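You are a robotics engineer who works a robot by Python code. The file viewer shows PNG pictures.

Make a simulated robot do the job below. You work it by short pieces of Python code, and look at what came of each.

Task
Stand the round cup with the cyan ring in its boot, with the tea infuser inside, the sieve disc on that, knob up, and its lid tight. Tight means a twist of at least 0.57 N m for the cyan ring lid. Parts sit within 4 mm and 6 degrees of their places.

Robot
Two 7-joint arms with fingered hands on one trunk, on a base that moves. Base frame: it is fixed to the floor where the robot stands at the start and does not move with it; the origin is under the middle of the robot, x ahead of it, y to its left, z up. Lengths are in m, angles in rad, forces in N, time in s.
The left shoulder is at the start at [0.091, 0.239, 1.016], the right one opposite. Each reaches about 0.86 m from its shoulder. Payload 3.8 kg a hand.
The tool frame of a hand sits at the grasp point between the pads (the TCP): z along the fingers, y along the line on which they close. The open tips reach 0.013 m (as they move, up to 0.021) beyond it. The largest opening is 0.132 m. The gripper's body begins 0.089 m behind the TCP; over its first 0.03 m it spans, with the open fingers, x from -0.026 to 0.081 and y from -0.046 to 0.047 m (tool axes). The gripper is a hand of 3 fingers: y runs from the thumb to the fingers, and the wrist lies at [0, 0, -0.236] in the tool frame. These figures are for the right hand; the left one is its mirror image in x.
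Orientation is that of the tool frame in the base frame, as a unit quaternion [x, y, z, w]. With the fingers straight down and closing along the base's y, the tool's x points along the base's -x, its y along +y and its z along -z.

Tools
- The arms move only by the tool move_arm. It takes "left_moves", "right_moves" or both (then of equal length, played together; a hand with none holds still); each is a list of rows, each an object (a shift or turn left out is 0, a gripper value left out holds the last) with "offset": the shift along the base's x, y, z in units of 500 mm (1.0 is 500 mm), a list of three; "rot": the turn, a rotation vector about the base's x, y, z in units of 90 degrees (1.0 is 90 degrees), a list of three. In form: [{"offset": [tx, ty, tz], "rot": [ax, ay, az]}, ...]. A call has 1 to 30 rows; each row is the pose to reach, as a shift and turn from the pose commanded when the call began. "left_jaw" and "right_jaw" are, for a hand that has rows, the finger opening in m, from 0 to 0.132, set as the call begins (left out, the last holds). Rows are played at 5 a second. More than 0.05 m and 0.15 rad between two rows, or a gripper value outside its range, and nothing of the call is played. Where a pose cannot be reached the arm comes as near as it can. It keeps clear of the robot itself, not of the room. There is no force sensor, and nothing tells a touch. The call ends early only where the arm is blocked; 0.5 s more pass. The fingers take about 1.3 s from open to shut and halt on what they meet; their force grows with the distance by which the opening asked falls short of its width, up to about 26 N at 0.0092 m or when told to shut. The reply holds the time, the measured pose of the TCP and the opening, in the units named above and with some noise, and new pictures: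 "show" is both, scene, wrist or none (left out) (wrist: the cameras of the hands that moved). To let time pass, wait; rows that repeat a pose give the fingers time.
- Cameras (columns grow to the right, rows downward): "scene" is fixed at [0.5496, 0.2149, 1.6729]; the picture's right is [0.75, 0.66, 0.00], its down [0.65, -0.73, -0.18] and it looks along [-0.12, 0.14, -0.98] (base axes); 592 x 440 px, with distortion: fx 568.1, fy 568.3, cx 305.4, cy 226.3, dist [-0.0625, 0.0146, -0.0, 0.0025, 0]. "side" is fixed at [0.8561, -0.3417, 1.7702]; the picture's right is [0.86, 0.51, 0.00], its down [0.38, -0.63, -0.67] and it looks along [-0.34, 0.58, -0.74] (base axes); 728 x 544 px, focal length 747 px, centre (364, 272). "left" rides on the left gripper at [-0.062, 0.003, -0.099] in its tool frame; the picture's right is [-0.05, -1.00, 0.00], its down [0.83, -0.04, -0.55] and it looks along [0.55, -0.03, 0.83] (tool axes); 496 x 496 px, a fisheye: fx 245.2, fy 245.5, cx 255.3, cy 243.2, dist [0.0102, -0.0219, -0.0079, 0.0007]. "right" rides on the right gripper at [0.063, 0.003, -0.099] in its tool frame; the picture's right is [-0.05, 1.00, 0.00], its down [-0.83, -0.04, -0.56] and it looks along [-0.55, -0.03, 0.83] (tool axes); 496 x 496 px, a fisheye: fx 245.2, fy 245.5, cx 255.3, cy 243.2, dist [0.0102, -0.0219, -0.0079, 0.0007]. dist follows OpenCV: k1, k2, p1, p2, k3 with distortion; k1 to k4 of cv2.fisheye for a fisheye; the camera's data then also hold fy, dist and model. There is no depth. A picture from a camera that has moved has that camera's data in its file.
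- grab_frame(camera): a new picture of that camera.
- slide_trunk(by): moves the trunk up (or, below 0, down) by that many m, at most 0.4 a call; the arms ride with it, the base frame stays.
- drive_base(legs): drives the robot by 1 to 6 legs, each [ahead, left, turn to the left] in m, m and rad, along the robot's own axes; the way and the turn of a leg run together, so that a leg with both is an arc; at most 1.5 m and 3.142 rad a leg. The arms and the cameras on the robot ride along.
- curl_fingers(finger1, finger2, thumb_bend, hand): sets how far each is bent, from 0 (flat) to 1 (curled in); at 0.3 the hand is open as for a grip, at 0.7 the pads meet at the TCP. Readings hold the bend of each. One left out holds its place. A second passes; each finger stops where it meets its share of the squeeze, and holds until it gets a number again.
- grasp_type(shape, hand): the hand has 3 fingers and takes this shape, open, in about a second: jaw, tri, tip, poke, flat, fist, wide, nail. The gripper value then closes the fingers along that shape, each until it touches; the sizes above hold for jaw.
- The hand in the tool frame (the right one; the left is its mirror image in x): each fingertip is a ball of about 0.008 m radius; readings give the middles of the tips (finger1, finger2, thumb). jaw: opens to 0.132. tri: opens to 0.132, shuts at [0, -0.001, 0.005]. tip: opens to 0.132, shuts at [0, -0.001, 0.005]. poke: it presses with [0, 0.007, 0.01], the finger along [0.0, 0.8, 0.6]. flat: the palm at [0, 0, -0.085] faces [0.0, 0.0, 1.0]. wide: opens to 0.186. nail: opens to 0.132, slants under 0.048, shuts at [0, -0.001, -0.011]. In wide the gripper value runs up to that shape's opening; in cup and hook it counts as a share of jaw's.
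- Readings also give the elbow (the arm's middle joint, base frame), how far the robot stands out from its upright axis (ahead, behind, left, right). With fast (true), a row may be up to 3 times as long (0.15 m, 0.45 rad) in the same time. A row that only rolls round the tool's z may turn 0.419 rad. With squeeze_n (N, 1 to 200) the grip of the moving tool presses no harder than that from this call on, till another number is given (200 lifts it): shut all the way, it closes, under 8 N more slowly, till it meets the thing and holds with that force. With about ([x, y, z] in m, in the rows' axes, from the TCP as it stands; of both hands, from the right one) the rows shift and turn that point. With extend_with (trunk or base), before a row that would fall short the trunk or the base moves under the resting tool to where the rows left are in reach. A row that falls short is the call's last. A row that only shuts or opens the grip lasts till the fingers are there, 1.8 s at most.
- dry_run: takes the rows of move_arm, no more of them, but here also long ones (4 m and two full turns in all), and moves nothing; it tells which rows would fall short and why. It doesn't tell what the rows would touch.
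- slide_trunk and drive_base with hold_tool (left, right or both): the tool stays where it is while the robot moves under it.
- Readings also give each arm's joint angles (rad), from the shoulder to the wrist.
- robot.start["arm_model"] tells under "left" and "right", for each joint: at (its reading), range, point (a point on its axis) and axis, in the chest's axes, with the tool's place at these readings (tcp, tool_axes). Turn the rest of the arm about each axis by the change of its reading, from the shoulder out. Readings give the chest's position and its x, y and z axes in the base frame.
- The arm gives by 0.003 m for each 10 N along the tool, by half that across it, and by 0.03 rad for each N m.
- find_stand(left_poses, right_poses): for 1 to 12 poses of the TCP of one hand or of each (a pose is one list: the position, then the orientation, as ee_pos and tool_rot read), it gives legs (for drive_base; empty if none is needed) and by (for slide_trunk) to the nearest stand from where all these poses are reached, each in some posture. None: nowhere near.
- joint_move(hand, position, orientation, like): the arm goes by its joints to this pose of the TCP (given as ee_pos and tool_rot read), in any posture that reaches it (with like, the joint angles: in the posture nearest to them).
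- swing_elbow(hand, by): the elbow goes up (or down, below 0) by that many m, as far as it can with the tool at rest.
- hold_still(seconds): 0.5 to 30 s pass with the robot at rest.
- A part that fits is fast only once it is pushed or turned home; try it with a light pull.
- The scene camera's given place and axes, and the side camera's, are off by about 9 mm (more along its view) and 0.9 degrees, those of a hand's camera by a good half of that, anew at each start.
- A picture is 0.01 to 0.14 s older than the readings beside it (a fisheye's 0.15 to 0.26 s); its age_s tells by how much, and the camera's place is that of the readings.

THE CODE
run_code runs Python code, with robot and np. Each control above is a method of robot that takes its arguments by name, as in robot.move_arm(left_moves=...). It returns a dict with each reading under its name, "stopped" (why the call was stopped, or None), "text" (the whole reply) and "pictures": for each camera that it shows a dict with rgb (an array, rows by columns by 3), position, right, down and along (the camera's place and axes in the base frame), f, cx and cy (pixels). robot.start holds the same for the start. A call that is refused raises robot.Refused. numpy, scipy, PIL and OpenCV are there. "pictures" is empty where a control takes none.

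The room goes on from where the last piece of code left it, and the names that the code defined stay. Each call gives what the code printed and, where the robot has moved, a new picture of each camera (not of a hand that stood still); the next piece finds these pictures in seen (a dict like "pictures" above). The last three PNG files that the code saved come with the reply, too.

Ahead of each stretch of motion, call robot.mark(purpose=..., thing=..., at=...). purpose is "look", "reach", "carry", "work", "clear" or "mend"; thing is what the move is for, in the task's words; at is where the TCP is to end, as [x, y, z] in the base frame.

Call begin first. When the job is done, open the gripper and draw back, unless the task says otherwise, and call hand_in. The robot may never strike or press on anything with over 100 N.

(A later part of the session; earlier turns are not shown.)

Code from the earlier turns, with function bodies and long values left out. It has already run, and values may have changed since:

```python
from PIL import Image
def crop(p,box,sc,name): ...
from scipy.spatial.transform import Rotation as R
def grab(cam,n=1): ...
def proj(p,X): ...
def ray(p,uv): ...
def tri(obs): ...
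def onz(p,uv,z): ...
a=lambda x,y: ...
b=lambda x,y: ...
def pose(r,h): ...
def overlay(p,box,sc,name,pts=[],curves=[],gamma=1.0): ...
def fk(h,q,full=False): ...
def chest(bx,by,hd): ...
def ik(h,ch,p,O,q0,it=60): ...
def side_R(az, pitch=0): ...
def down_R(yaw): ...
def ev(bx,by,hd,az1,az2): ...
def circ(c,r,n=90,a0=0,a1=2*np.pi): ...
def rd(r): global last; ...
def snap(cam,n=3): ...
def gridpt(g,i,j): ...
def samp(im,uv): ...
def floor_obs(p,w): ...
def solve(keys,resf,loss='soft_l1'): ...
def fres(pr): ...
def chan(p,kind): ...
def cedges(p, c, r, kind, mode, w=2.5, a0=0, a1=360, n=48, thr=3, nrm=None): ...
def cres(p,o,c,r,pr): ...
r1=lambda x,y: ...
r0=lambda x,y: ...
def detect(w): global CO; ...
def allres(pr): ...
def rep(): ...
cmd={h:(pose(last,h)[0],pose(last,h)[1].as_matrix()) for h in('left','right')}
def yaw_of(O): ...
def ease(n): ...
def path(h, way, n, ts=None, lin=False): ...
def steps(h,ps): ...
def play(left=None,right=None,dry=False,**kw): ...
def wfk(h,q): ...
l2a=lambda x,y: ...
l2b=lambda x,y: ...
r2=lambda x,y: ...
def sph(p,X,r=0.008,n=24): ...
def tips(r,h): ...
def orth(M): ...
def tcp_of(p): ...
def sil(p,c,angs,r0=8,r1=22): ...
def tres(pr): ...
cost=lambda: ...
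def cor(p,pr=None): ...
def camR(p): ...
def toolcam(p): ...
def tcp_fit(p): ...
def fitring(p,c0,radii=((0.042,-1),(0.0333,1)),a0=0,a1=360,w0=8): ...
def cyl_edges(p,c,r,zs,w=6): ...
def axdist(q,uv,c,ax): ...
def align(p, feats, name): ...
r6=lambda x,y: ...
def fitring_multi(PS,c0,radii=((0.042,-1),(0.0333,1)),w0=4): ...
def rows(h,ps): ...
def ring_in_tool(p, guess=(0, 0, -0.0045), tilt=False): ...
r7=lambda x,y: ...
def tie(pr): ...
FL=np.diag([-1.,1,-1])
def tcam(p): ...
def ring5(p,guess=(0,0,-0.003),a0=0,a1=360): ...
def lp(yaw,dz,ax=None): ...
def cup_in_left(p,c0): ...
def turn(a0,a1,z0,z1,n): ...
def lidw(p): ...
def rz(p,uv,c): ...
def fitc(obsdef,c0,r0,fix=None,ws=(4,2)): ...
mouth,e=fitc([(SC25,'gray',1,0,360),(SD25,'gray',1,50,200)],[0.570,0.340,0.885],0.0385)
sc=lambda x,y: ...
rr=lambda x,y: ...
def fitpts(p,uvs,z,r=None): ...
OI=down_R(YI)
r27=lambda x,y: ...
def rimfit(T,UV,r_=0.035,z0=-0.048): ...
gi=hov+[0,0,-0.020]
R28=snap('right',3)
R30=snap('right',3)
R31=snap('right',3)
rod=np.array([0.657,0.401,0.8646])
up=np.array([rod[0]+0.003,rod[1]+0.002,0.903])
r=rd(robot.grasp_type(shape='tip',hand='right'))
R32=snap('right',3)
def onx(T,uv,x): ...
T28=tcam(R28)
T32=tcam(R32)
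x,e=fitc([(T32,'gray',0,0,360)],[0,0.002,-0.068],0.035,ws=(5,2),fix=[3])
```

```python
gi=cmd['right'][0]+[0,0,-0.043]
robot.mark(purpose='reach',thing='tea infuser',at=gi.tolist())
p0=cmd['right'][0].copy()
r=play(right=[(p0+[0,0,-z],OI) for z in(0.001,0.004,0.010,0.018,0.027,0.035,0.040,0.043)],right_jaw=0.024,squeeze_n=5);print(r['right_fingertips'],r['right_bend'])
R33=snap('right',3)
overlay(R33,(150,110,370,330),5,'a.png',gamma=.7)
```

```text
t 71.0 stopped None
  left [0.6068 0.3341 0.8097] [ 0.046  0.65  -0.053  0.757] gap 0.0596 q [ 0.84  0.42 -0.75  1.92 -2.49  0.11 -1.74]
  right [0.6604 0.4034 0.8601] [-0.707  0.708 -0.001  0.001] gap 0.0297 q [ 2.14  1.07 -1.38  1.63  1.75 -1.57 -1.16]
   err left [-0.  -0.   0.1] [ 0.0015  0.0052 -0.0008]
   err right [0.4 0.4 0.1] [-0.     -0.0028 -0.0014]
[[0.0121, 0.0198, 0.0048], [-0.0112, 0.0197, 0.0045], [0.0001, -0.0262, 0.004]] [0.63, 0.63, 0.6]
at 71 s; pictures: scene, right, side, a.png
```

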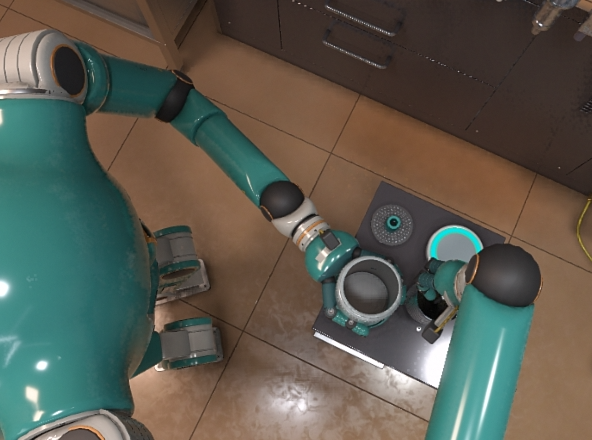

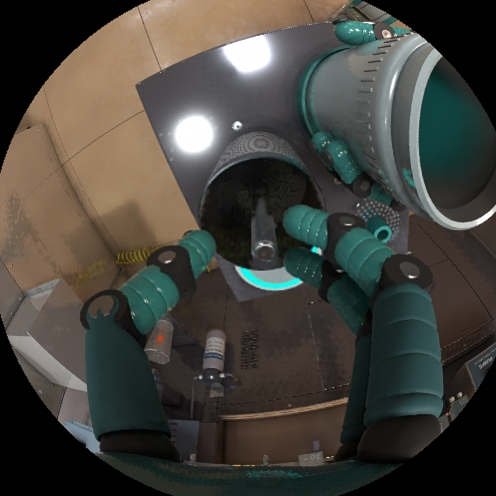

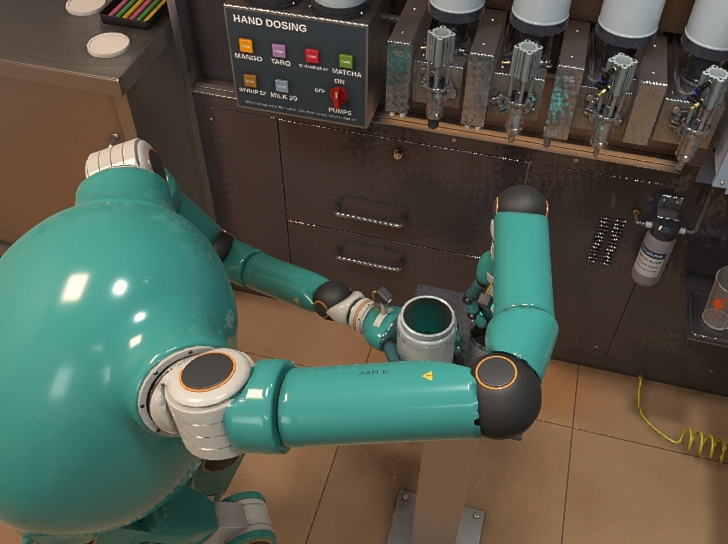

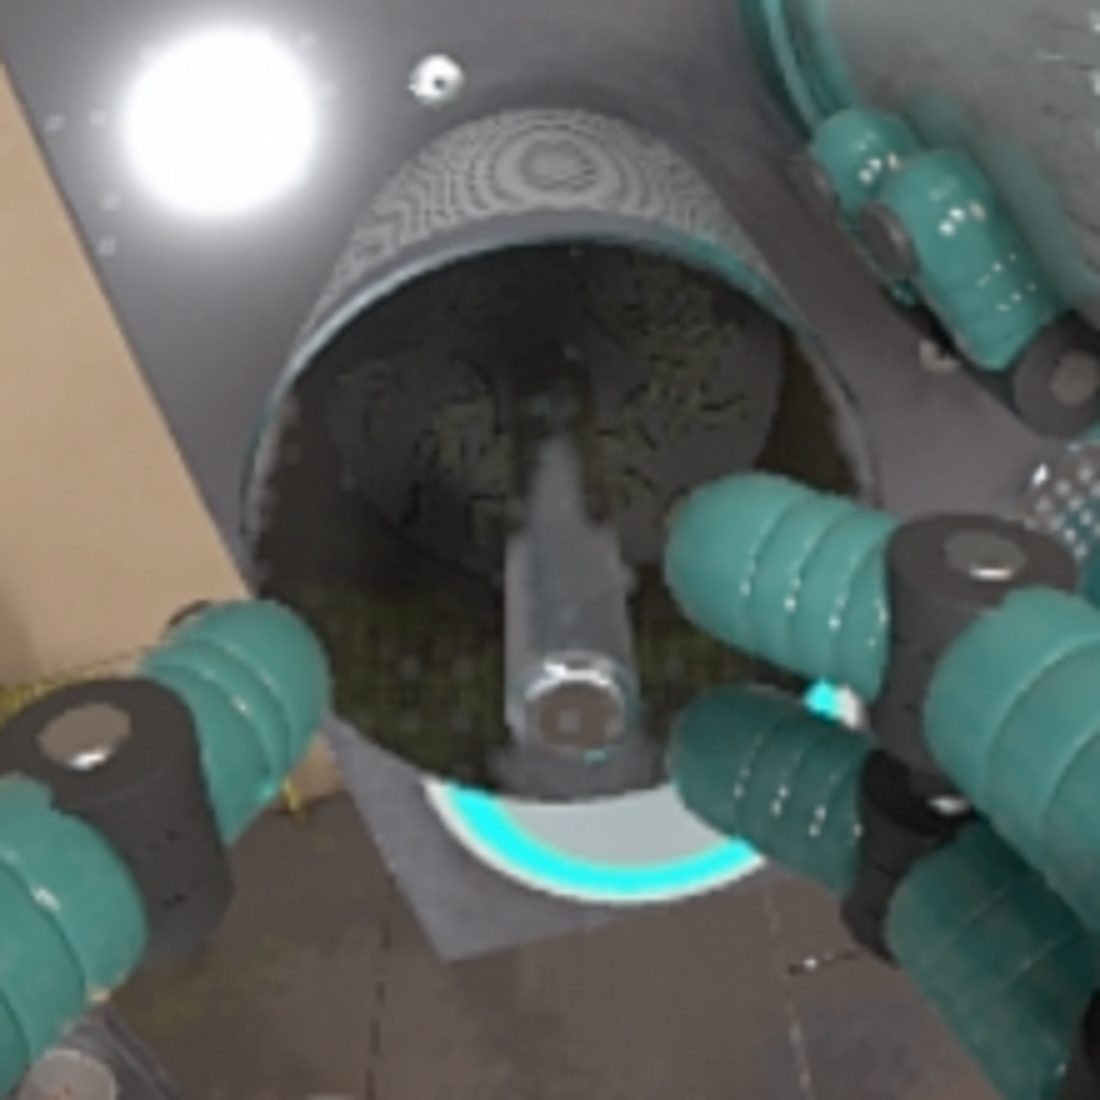

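```python
r=play(right=[cmd['right']]*3,right_jaw=0.0008,squeeze_n=5);print(r['right_fingertips'],r['right_bend'])
R34=snap('right',3)
overlay(R34,(150,110,370,330),5,'a.png',gamma=.7)
```

```text
t 72.9 stopped None
  left [0.6068 0.3341 0.8098] [ 0.046  0.65  -0.053  0.757] gap 0.0596 q [ 0.84  0.42 -0.75  1.92 -2.49  0.11 -1.74]
  right [0.6605 0.4033 0.8601] [-0.707  0.708 -0.001  0.001] gap 0.0012 q [ 2.14  1.07 -1.38  1.63  1.75 -1.57 -1.16]
   err left [-0.  -0.   0.2] [ 0.0015  0.0052 -0.0008]
   err right [0.5 0.3 0.1] [-0.     -0.0028 -0.0014]
[[0.0116, 0.009, 0.0054], [-0.0115, 0.0072, 0.0052], [0.0002, -0.0095, 0.0044]] [0.69, 0.71, 0.69]
at 73 s; pictures: scene, right, side, a.png
```

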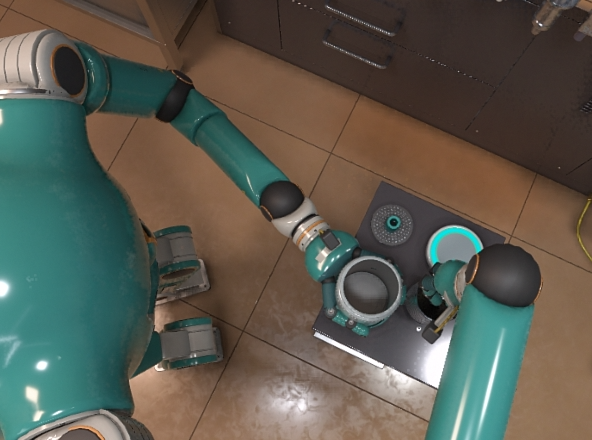

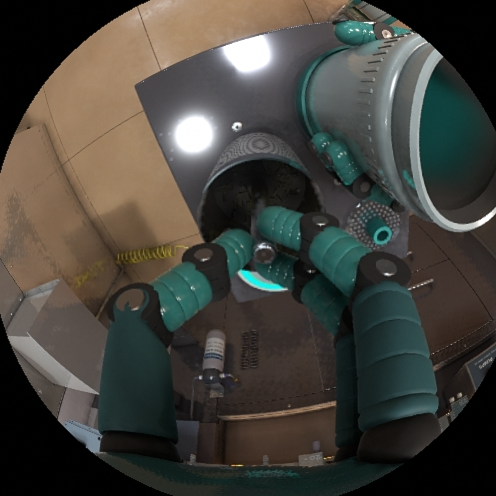

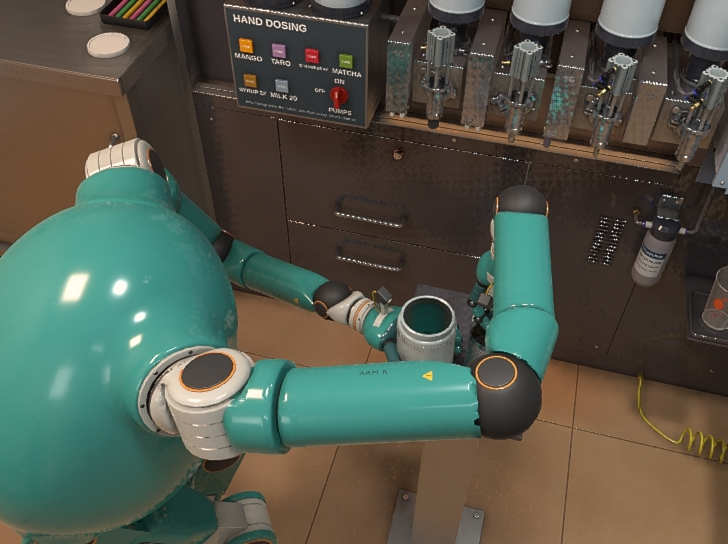

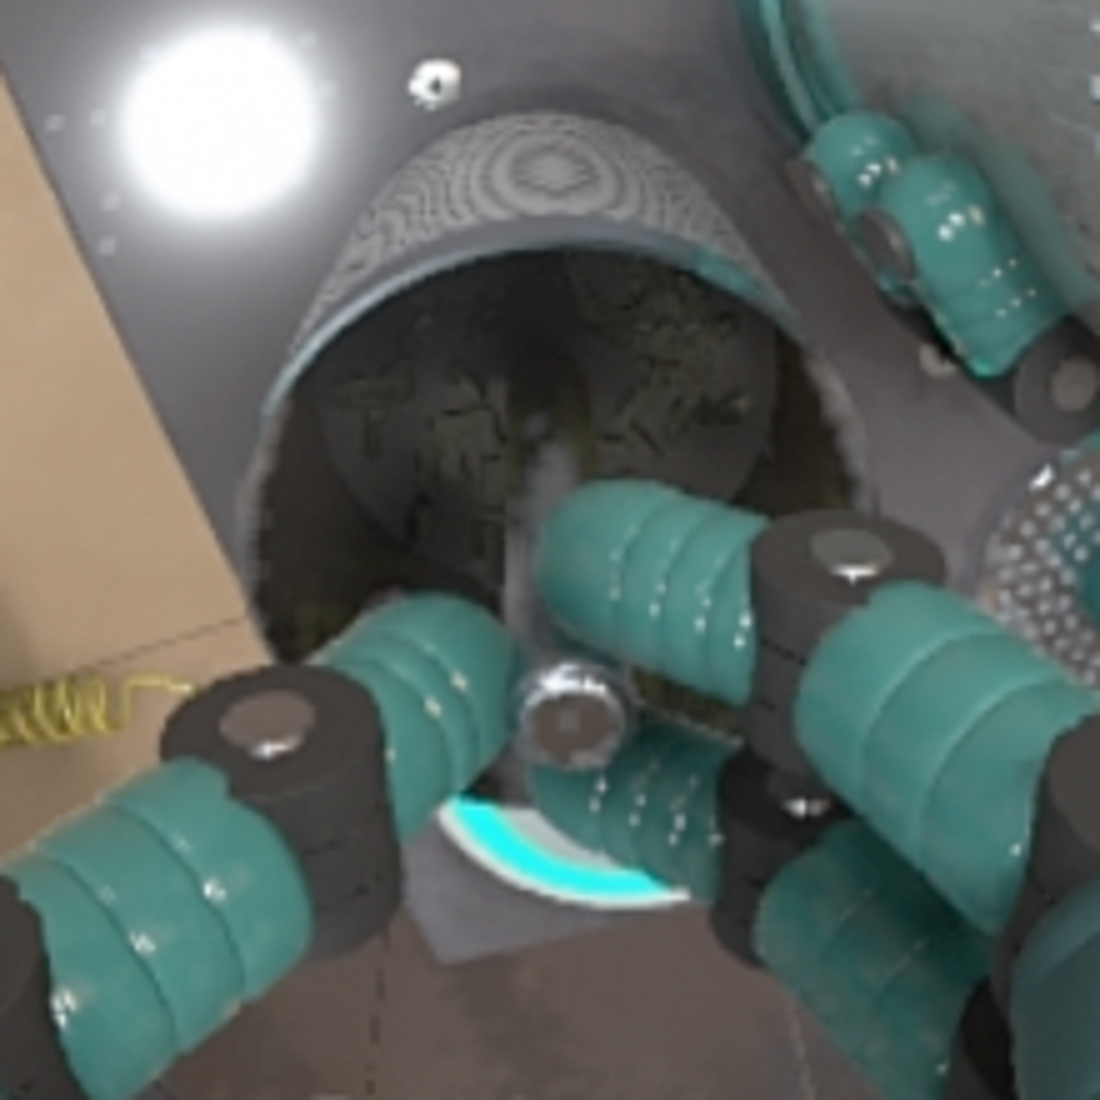

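```python
robot.mark(purpose='carry',thing='tea infuser',at=[0.571,0.340,0.873])
r=play(right=[(gi+[0,0,z],OI) for z in(0.002,0.006,0.011,0.015)]);print(r['right_fingertips'],r['right_bend'])
R35=snap('right',3)
Image.fromarray(np.hstack([R34['rgb'][110:300,170:350],R35['rgb'][110:300,170:350]])).resize((360*4,190*4),Image.BICUBIC).save('a.png')
```

```text
t 74.0 stopped None
  left [0.6068 0.3341 0.8097] [ 0.046  0.65  -0.053  0.757] gap 0.0596 q [ 0.84  0.42 -0.75  1.92 -2.49  0.11 -1.74]
  right [0.6613 0.4033 0.8744] [-0.707  0.708  0.     0.   ] gap 0.001 q [ 2.16  1.07 -1.37  1.62  1.77 -1.6  -1.16]
   err left [-0.  -0.   0.1] [ 0.0015  0.0052 -0.0008]
   err right [ 1.3  0.3 -0.6] [ 0.      0.     -0.0014]
[[0.0118, 0.0087, 0.0072], [-0.0115, 0.0072, 0.0052], [0.0002, -0.0095, 0.0044]] [0.69, 0.71, 0.69]
at 74 s; pictures: scene, right, side, a.png
```

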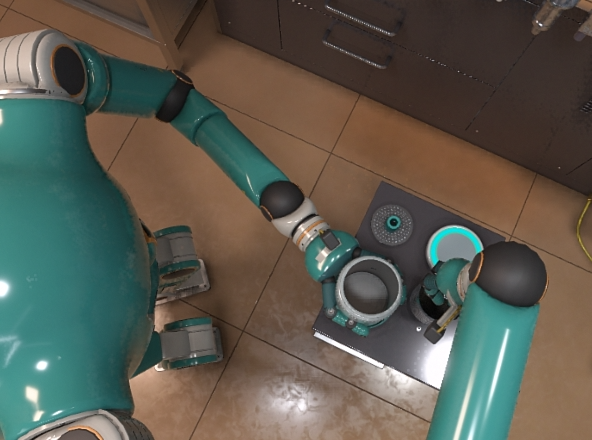

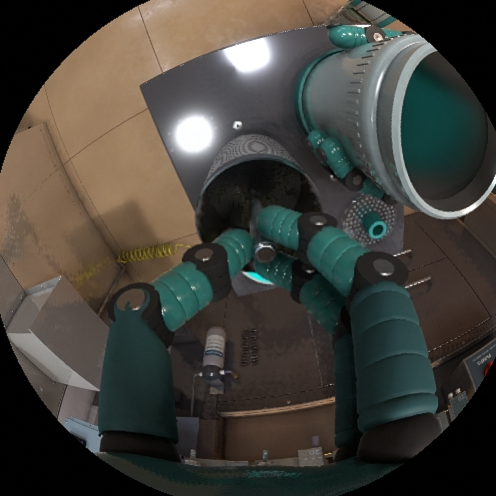

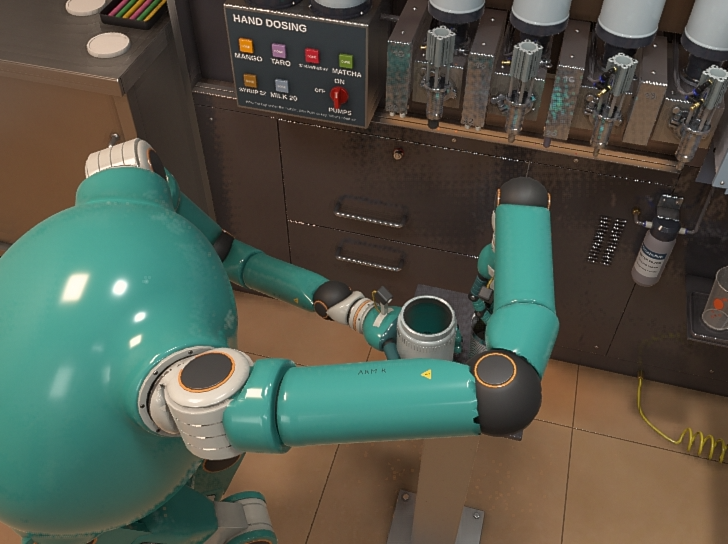

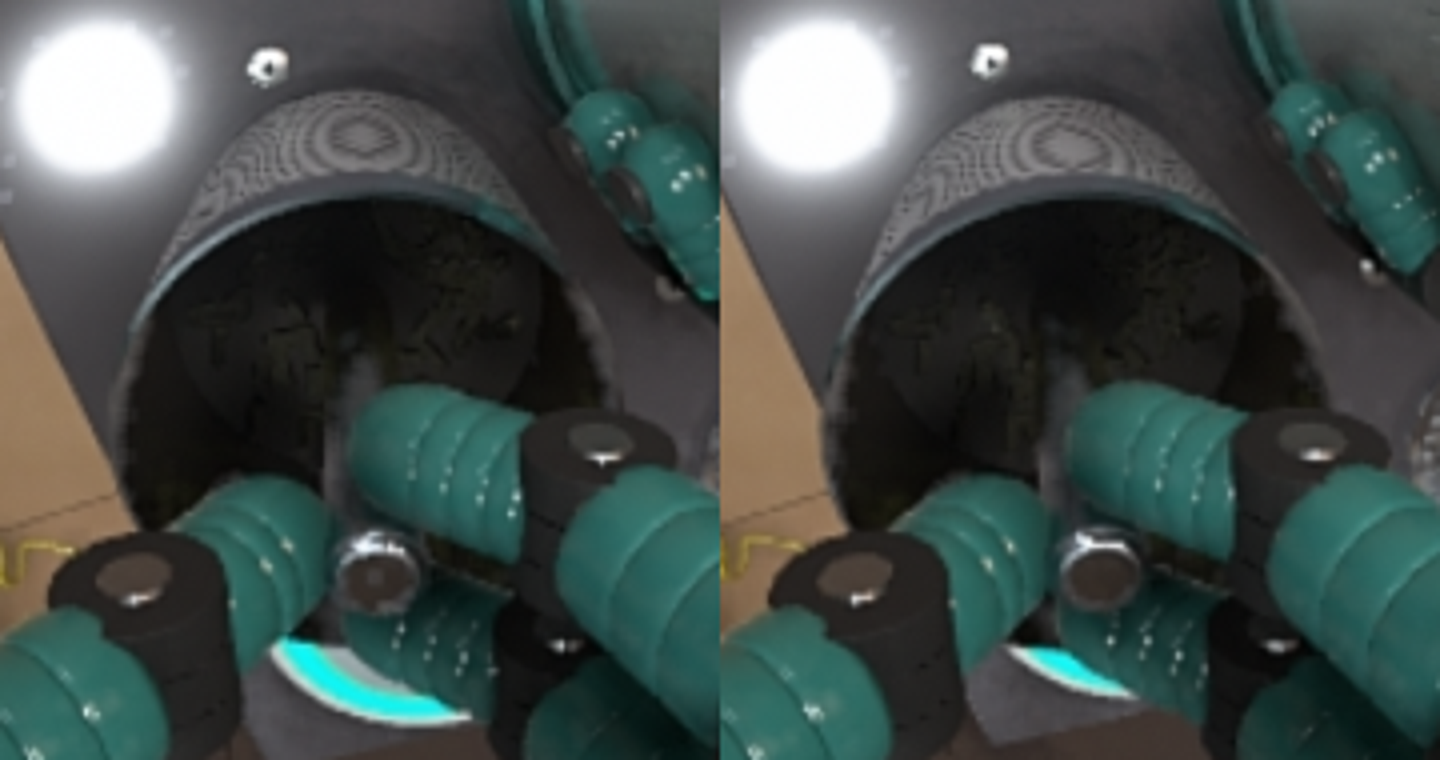

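```python
def inf_in_tool(p,zr=0.027,guess=(0,0.002),gb=None):
    T=tcam(p);x,e=fitc([(T,'gray',0,95,265)],[-guess[0],guess[1],-zr],0.0345,ws=(4,2),fix=[2,3])
    gb=gb or guess
    y,e2=fitc([(T,'gray',-1,125,235)],[-gb[0],gb[1],-zr-0.1015],0.035,ws=(5,2),fix=[2,3])
    return (FL@x[:3]).round(4),e,(FL@y[:3]).round(4),e2
print(inf_in_tool(R34),inf_in_tool(R35,gb=(0,-0.002)))
over=np.array([0.5684,0.3403,1.021])-OI@np.array([-0.001,0.0,0])
robot.mark(purpose='carry',thing='tea infuser',at=[over[0],over[1],0.873])
p0=cmd['right'][0].copy()
way=[(np.r_[p0[:2],0.975],OI),(p0*[1,1,0]+[-0.008,-0.005,1.022],OI),((p0+over)/2*[1,1,0]+[-0.005,-0.003,1.032],OI),(over+[0.003,0.002,0.002],OI),(over,OI)]
ps=path('right',way,22,ts=[0,.3,.5,.72,.93,1])+[(over,OI)]*2;print(steps('right',ps))
r=play(right=ps,dry=True)
if 'every row' in r['text']:
    r=play(right=ps);print(r['right_fingertips'],r['chest position'])
    R36=snap('right',3);SD36=snap('side',4);SC36=snap('scene',4)
    print(inf_in_tool(R36,gb=(0,-0.002)))
    overlay(cor(R36),(170,90,350,300),6,'a.png',[],[circ(mouth,mouth[3],60)],gamma=.7)
    overlay(cor(SD36),(370,190,500,360),7,'b.png',gamma=.7)
```

```text
(array([0.0008, 0.0035, 0.027 ]), np.float64(0.34), array([0.0003, 0.0031, 0.1285]), np.float64(0.29)) (array([0.0007, 0.0027, 0.027 ]), np.float64(0.26), array([-0.001 , -0.0019,  0.1285]), np.float64(0.15))
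(np.float64(0.019), 0.0)
every row is in reach
right fingertips at the last pose, as now bent (base frame): [[0.56, 0.327, 1.015], [0.562, 0.351, 1.016], [0.578, 0.339, 1.017]]
t 78.9 stopped None
  left [0.6068 0.3341 0.8097] [ 0.045  0.65  -0.052  0.757] gap 0.0596 q [ 0.84  0.42 -0.75  1.92 -2.5   0.11 -1.73]
  right [0.5693 0.3383 1.0224] [-0.707  0.708 -0.001  0.001] gap 0.0009 q [ 2.5   1.11 -1.32  1.8   2.08 -1.77 -0.89]
   err left [-0.  -0.   0.1] [0.0013 0.0052 0.002 ]
   err right [ 0.9 -1.   1.4] [-0.     -0.0028 -0.0014]
[[0.0118, 0.0087, 0.0072], [-0.0115, 0.0072, 0.0052], [0.0002, -0.0095, 0.0044]] [0.2507, 0.0762, 1.0257]
(array([0.0007, 0.003 , 0.027 ]), np.float64(0.63), array([-0.0008, -0.0033,  0.1285]), np.float64(0.21))
at 79 s; pictures: scene, right, side, a.png, b.png
```

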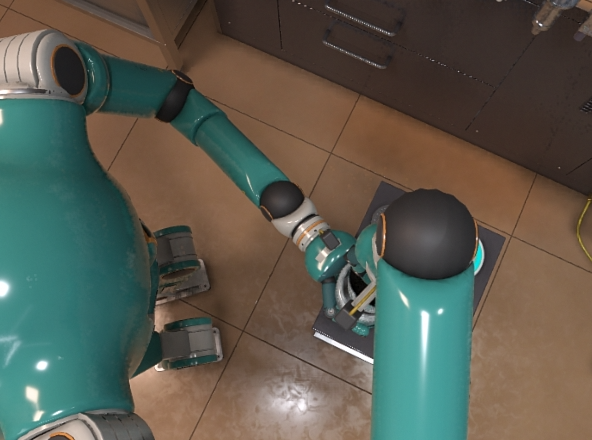

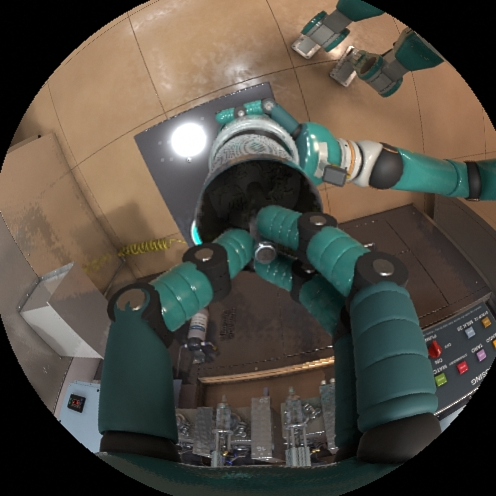

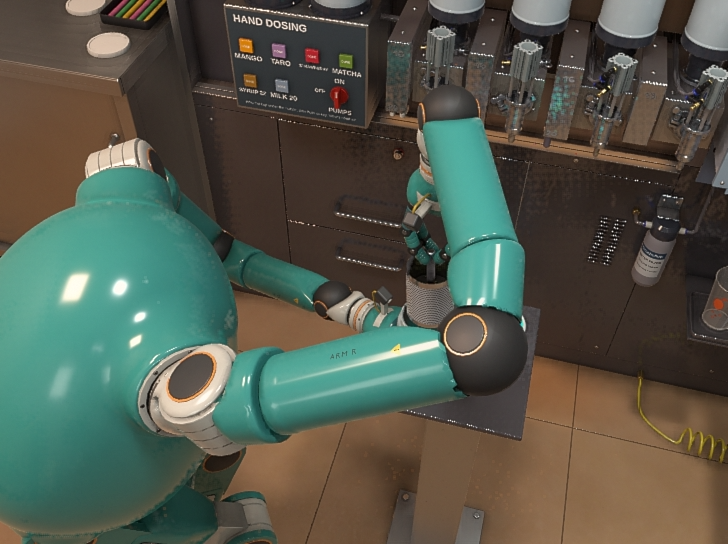

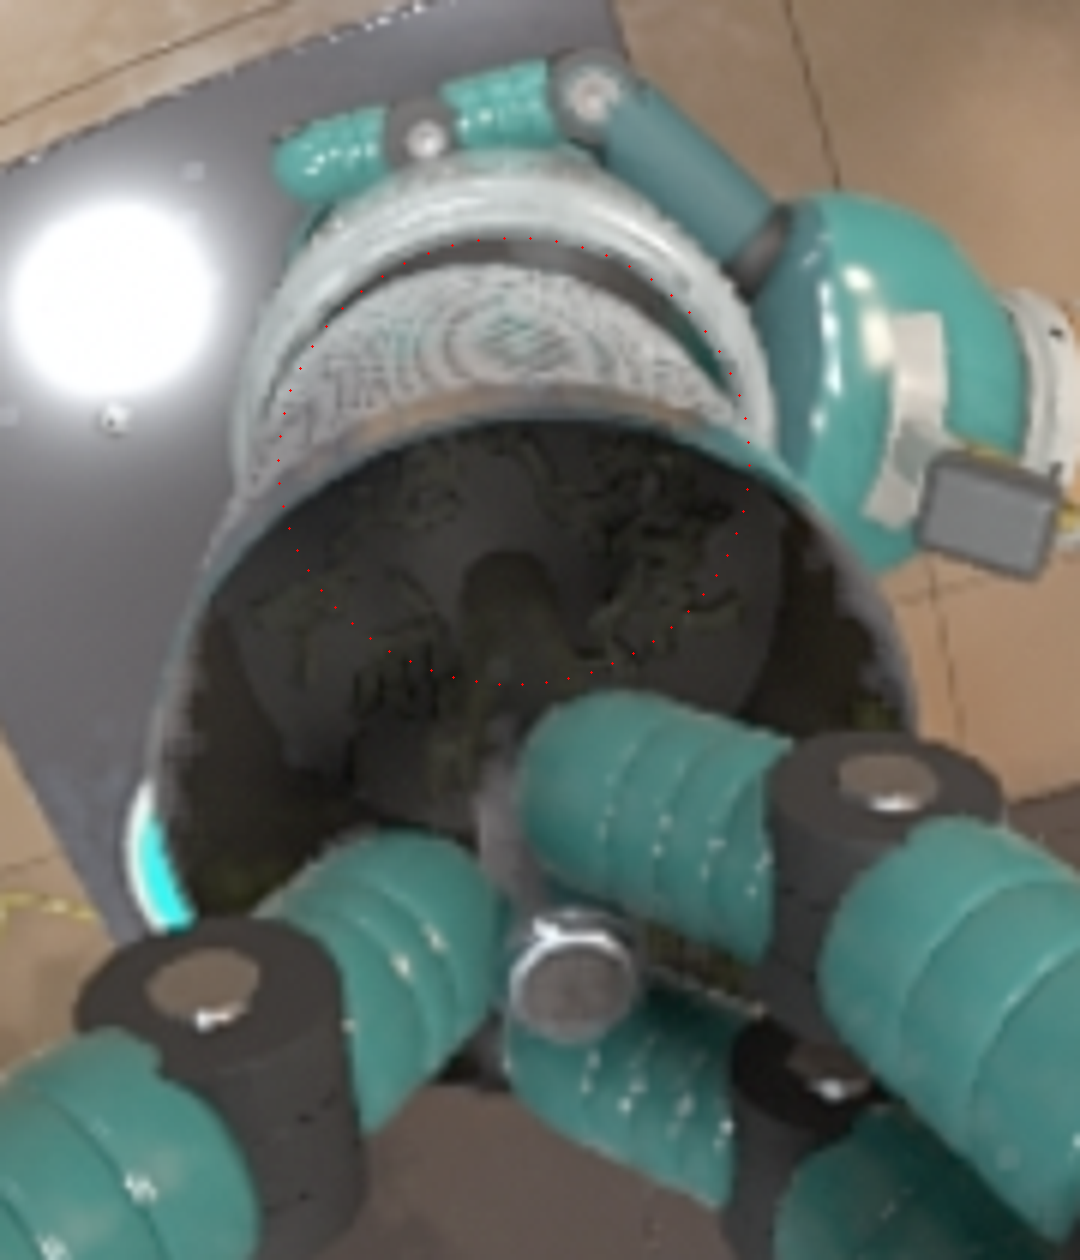

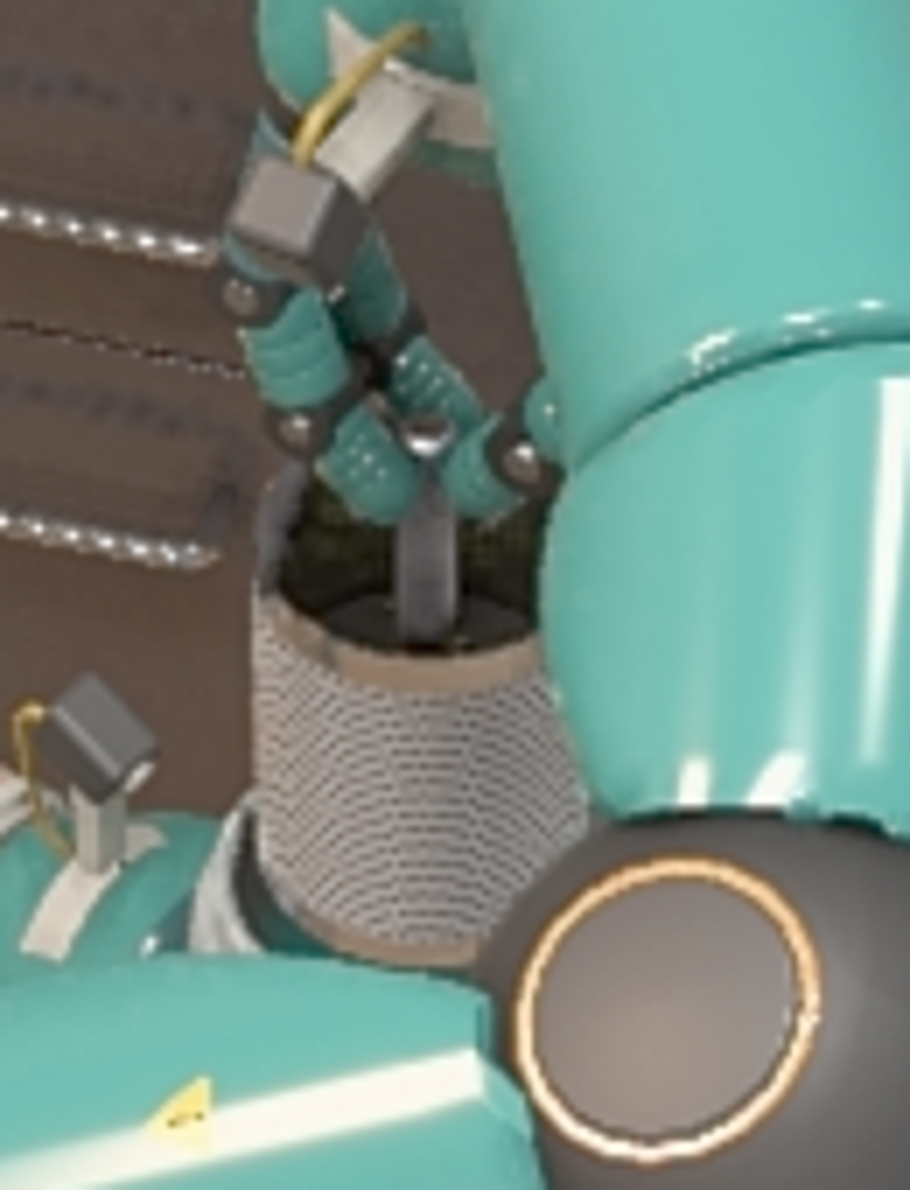

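```python
pR=snap('right',4);pS=snap('side',4);pC=snap('scene',4)
print(mouth)
m=np.array([0.5683,0.3403,0.882])
t,O=cmd['right']
bot=t+O@np.array([-0.0008,-0.0033,0.1285]);rim=t+O@np.array([0.0007,0.003,0.027])
print(bot,rim)
q=cor(pS);uv=proj(q,m)[0];print(uv)
u,v=int(uv[0]),int(uv[1])
overlay(q,(u-70,v-130,u+70,v+50),6,'a.png',curves=[circ(m,0.0383,40),circ(bot,0.035,30)],gamma=0.8)
crop(pS,(u-70,v-130,u+70,v+50),6,'b.png')
overlay(cor(pR),(100,120,420,440),3,'c.png',curves=[circ(m,0.0383,60)],gamma=0.7)
```

```text
[0.56841873 0.34049233 0.88162673 0.03835611]
[0.5717 0.3401 0.8925] [0.5654 0.3386 0.994 ]
[427.46649866 315.73251668]
at 79 s; pictures: a.png, b.png, c.png
```

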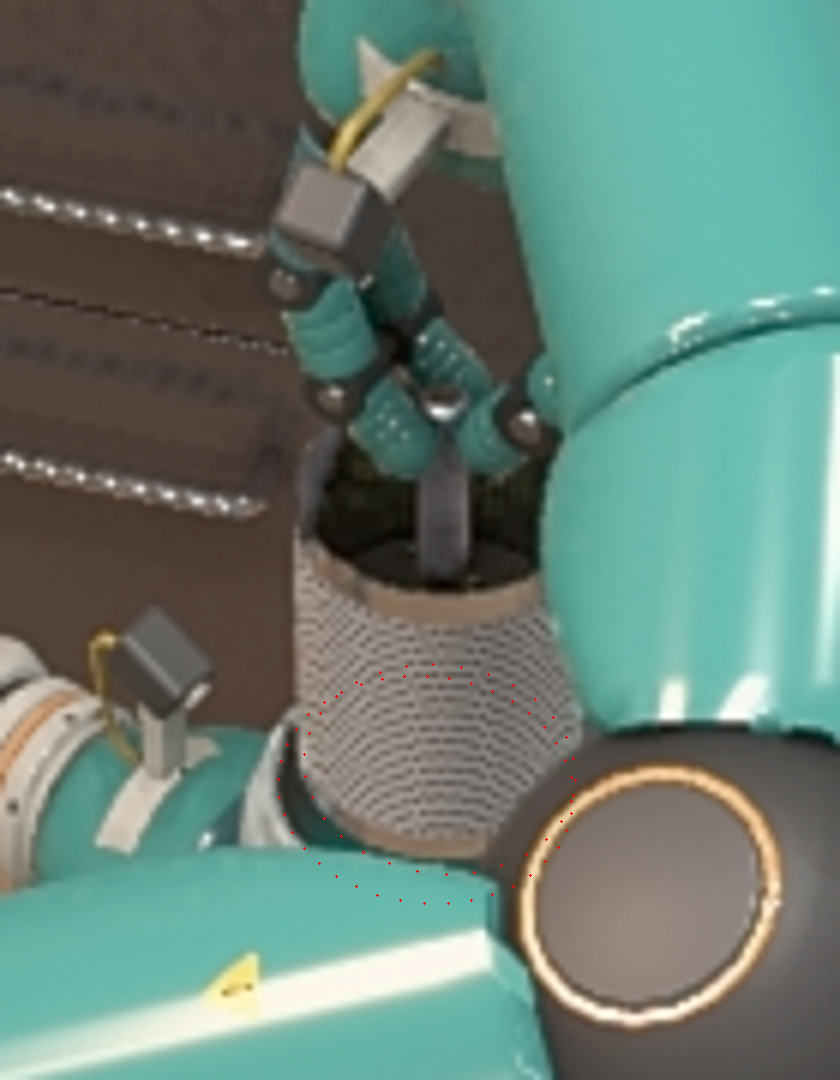

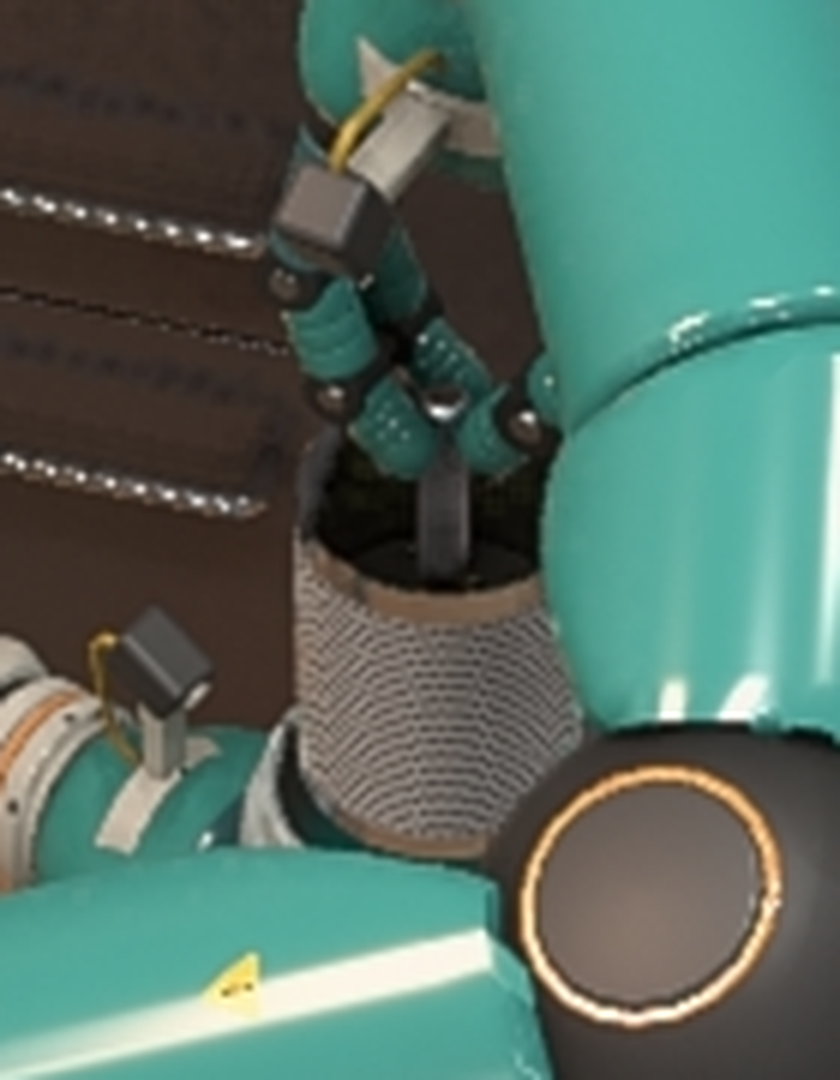

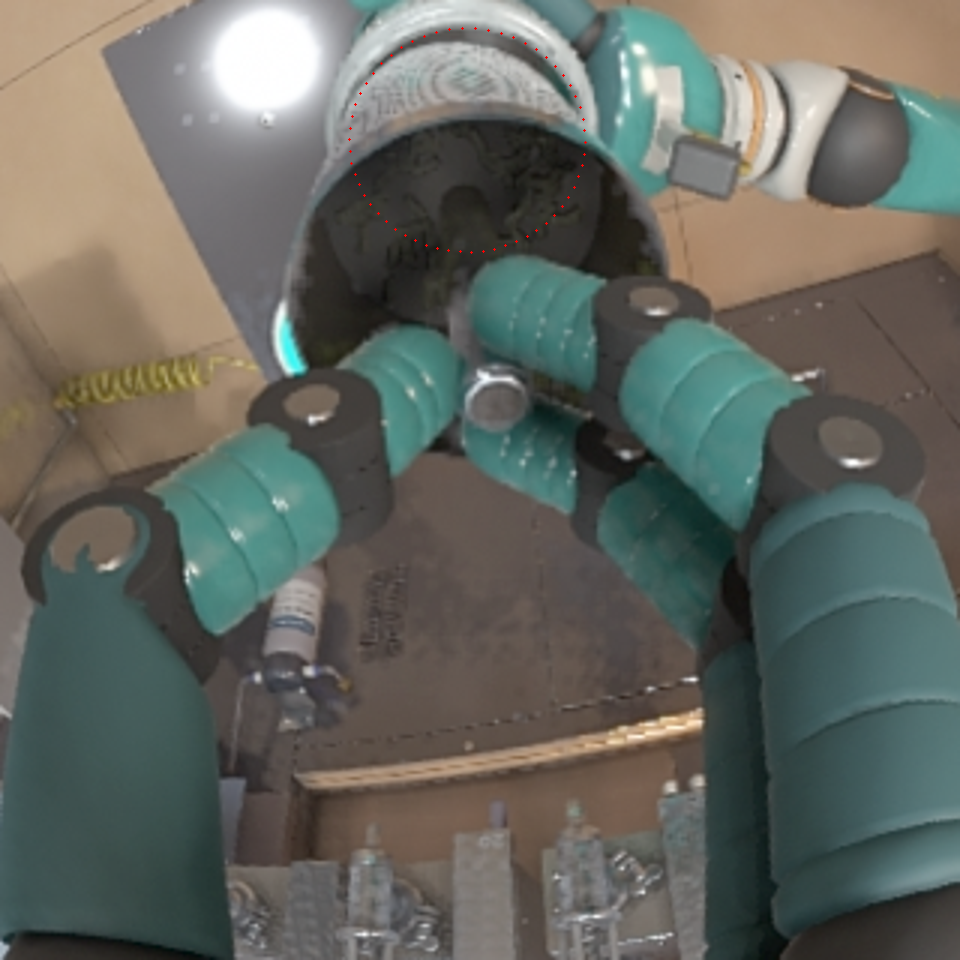

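```python
BOT=np.array([-0.0008,-0.0033,0.1285]);RIM=np.array([0.0007,0.003,0.027])
OI2=R.from_rotvec([-0.010,0.05,0]).as_matrix()@cmd['right'][1]
def ip(z,xy=(0.5688,0.3398),O=None):
    O=OI2 if O is None else O
    return (np.array([xy[0],xy[1],z])-O@BOT,O)
print(ip(0.888)[0],ip(0.745)[0],ip(0.745)[0]+OI2@RIM)
ps=path('right',[ip(0.889)],2)+[ip(z) for z in(0.885,0.879,0.871,0.862,0.855,0.853)]
print(steps('right',ps))
robot.mark(purpose='carry',thing='tea infuser',at=[float(x) for x in ip(0.745)[0]])
r=play(right=ps)
pR=snap('right',3);pS=snap('side',3)
print(inf_in_tool(pR))
crop(pS,(u-70,v-130,u+70,v+50),6,'b.png')
overlay(cor(pR),(100,60,420,380),3,'c.png',curves=[circ(m,0.0383,60)],gamma=0.7)
```

```text
[0.57192654 0.34028531 1.01650591] [0.57192654 0.34028531 0.87350591] [0.56758105 0.33931621 0.84669794]
(np.float64(0.009), 0.025)
t 80.9 stopped None
  left [0.6068 0.3341 0.8097] [ 0.046  0.65  -0.053  0.757] gap 0.0596 q [ 0.84  0.42 -0.75  1.92 -2.5   0.11 -1.73]
  right [0.5726 0.3402 0.98  ] [ 0.707 -0.707 -0.014  0.021] gap 0.0009 q [ 2.4   1.14 -1.32  1.85  2.05 -1.7  -0.9 ]
   err left [-0.  -0.   0.1] [ 0.0015  0.0052 -0.0008]
   err right [ 0.7 -0.1 -1.5] [ 0.0001 -0.0005  0.    ]
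(array([0.0006, 0.0027, 0.027 ]), np.float64(0.3), array([-0.0047,  0.    ,  0.1285]), np.float64(0.35))
at 81 s; pictures: scene, right, side, b.png, c.png
```

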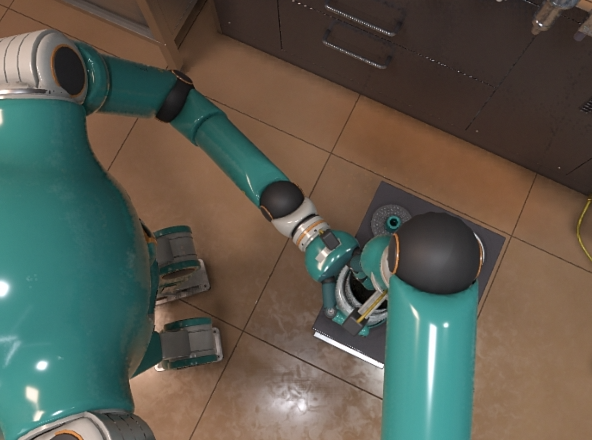

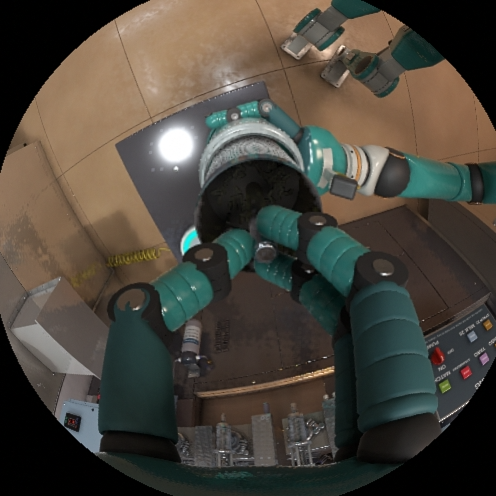

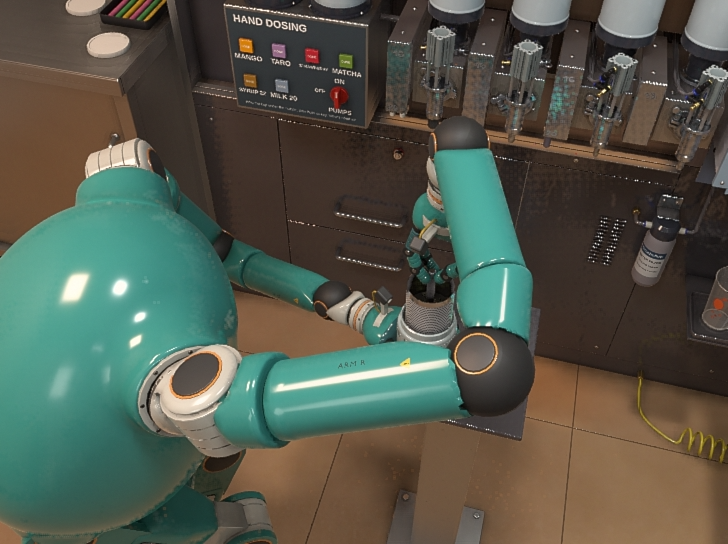

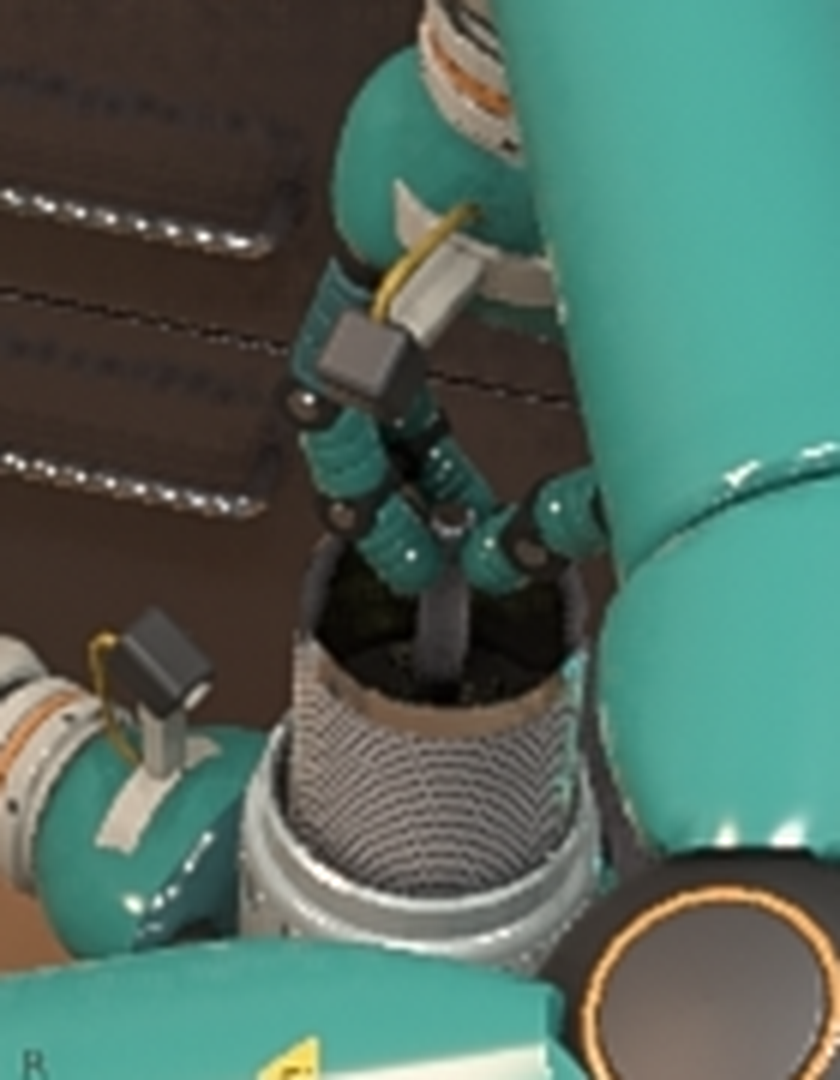

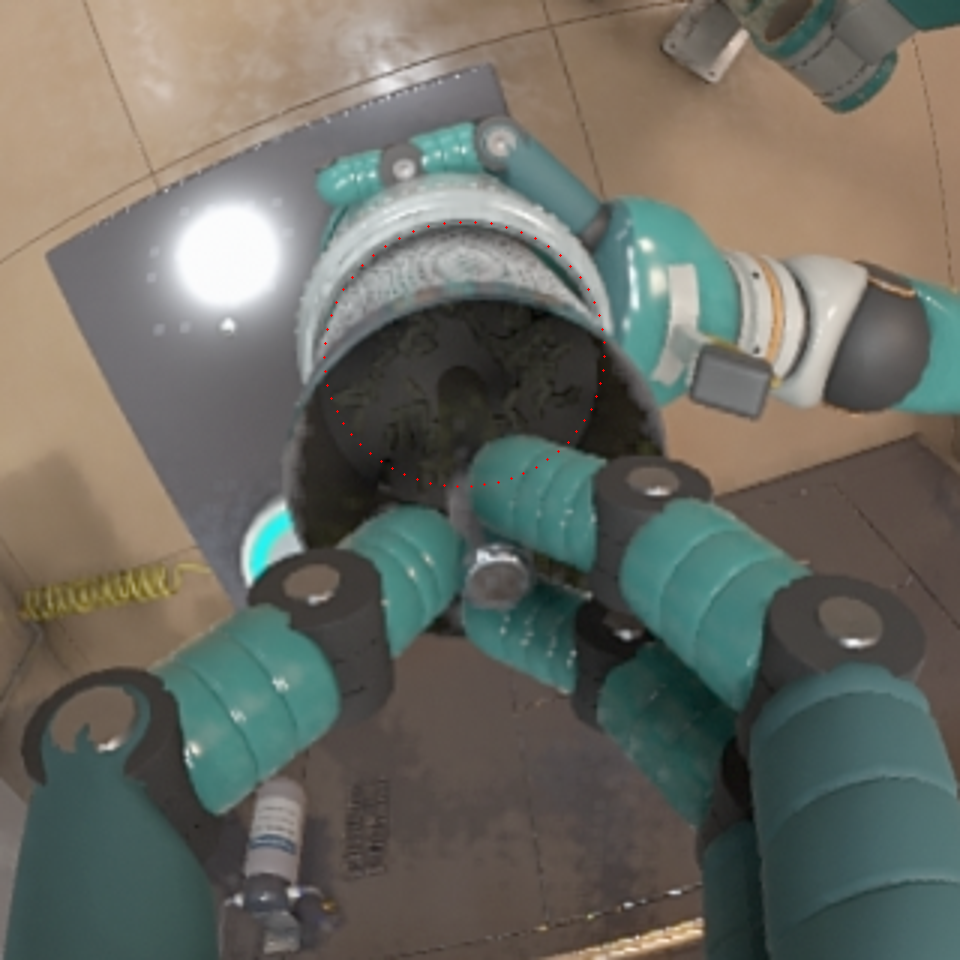

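```python
XY=(0.5680,0.3400)
ps=path('right',[ip(0.752,XY)],7)+[ip(z,XY) for z in(0.748,0.745,0.745)]
print(steps('right',ps))
r=play(right=ps)
pR=snap('right',3);pS=snap('side',3)
print(inf_in_tool(pR));print(r['right_fingertips'])
crop(pS,(u-70,v-100,u+70,v+50),6,'b.png')
overlay(cor(pR),(100,60,420,380),3,'c.png',curves=[circ(m,0.0383,60)],gamma=0.6)
```

```text
(np.float64(0.02), 0.0)
t 83.0 stopped None
  left [0.6069 0.3341 0.8098] [ 0.046  0.649 -0.053  0.758] gap 0.0596 q [ 0.84  0.42 -0.75  1.92 -2.5   0.1  -1.73]
  right [0.5713 0.3413 0.8732] [ 0.707 -0.707 -0.014  0.021] gap 0.0009 q [ 2.22  1.14 -1.41  1.99  1.87 -1.49 -0.86]
   err left [ 0.1 -0.   0.2] [ 0.0013  0.0024 -0.0008]
   err right [ 0.2  0.8 -0.3] [ 0.0001 -0.0005  0.    ]
(array([0.0002, 0.0023, 0.027 ]), np.float64(0.91), array([-0.0029,  0.0009,  0.1285]), np.float64(0.6))
[[0.0118, 0.0087, 0.0072], [-0.0123, 0.006, 0.0054], [0.0002, -0.0095, 0.0044]]
at 83 s; pictures: scene, right, side, b.png, c.png
```

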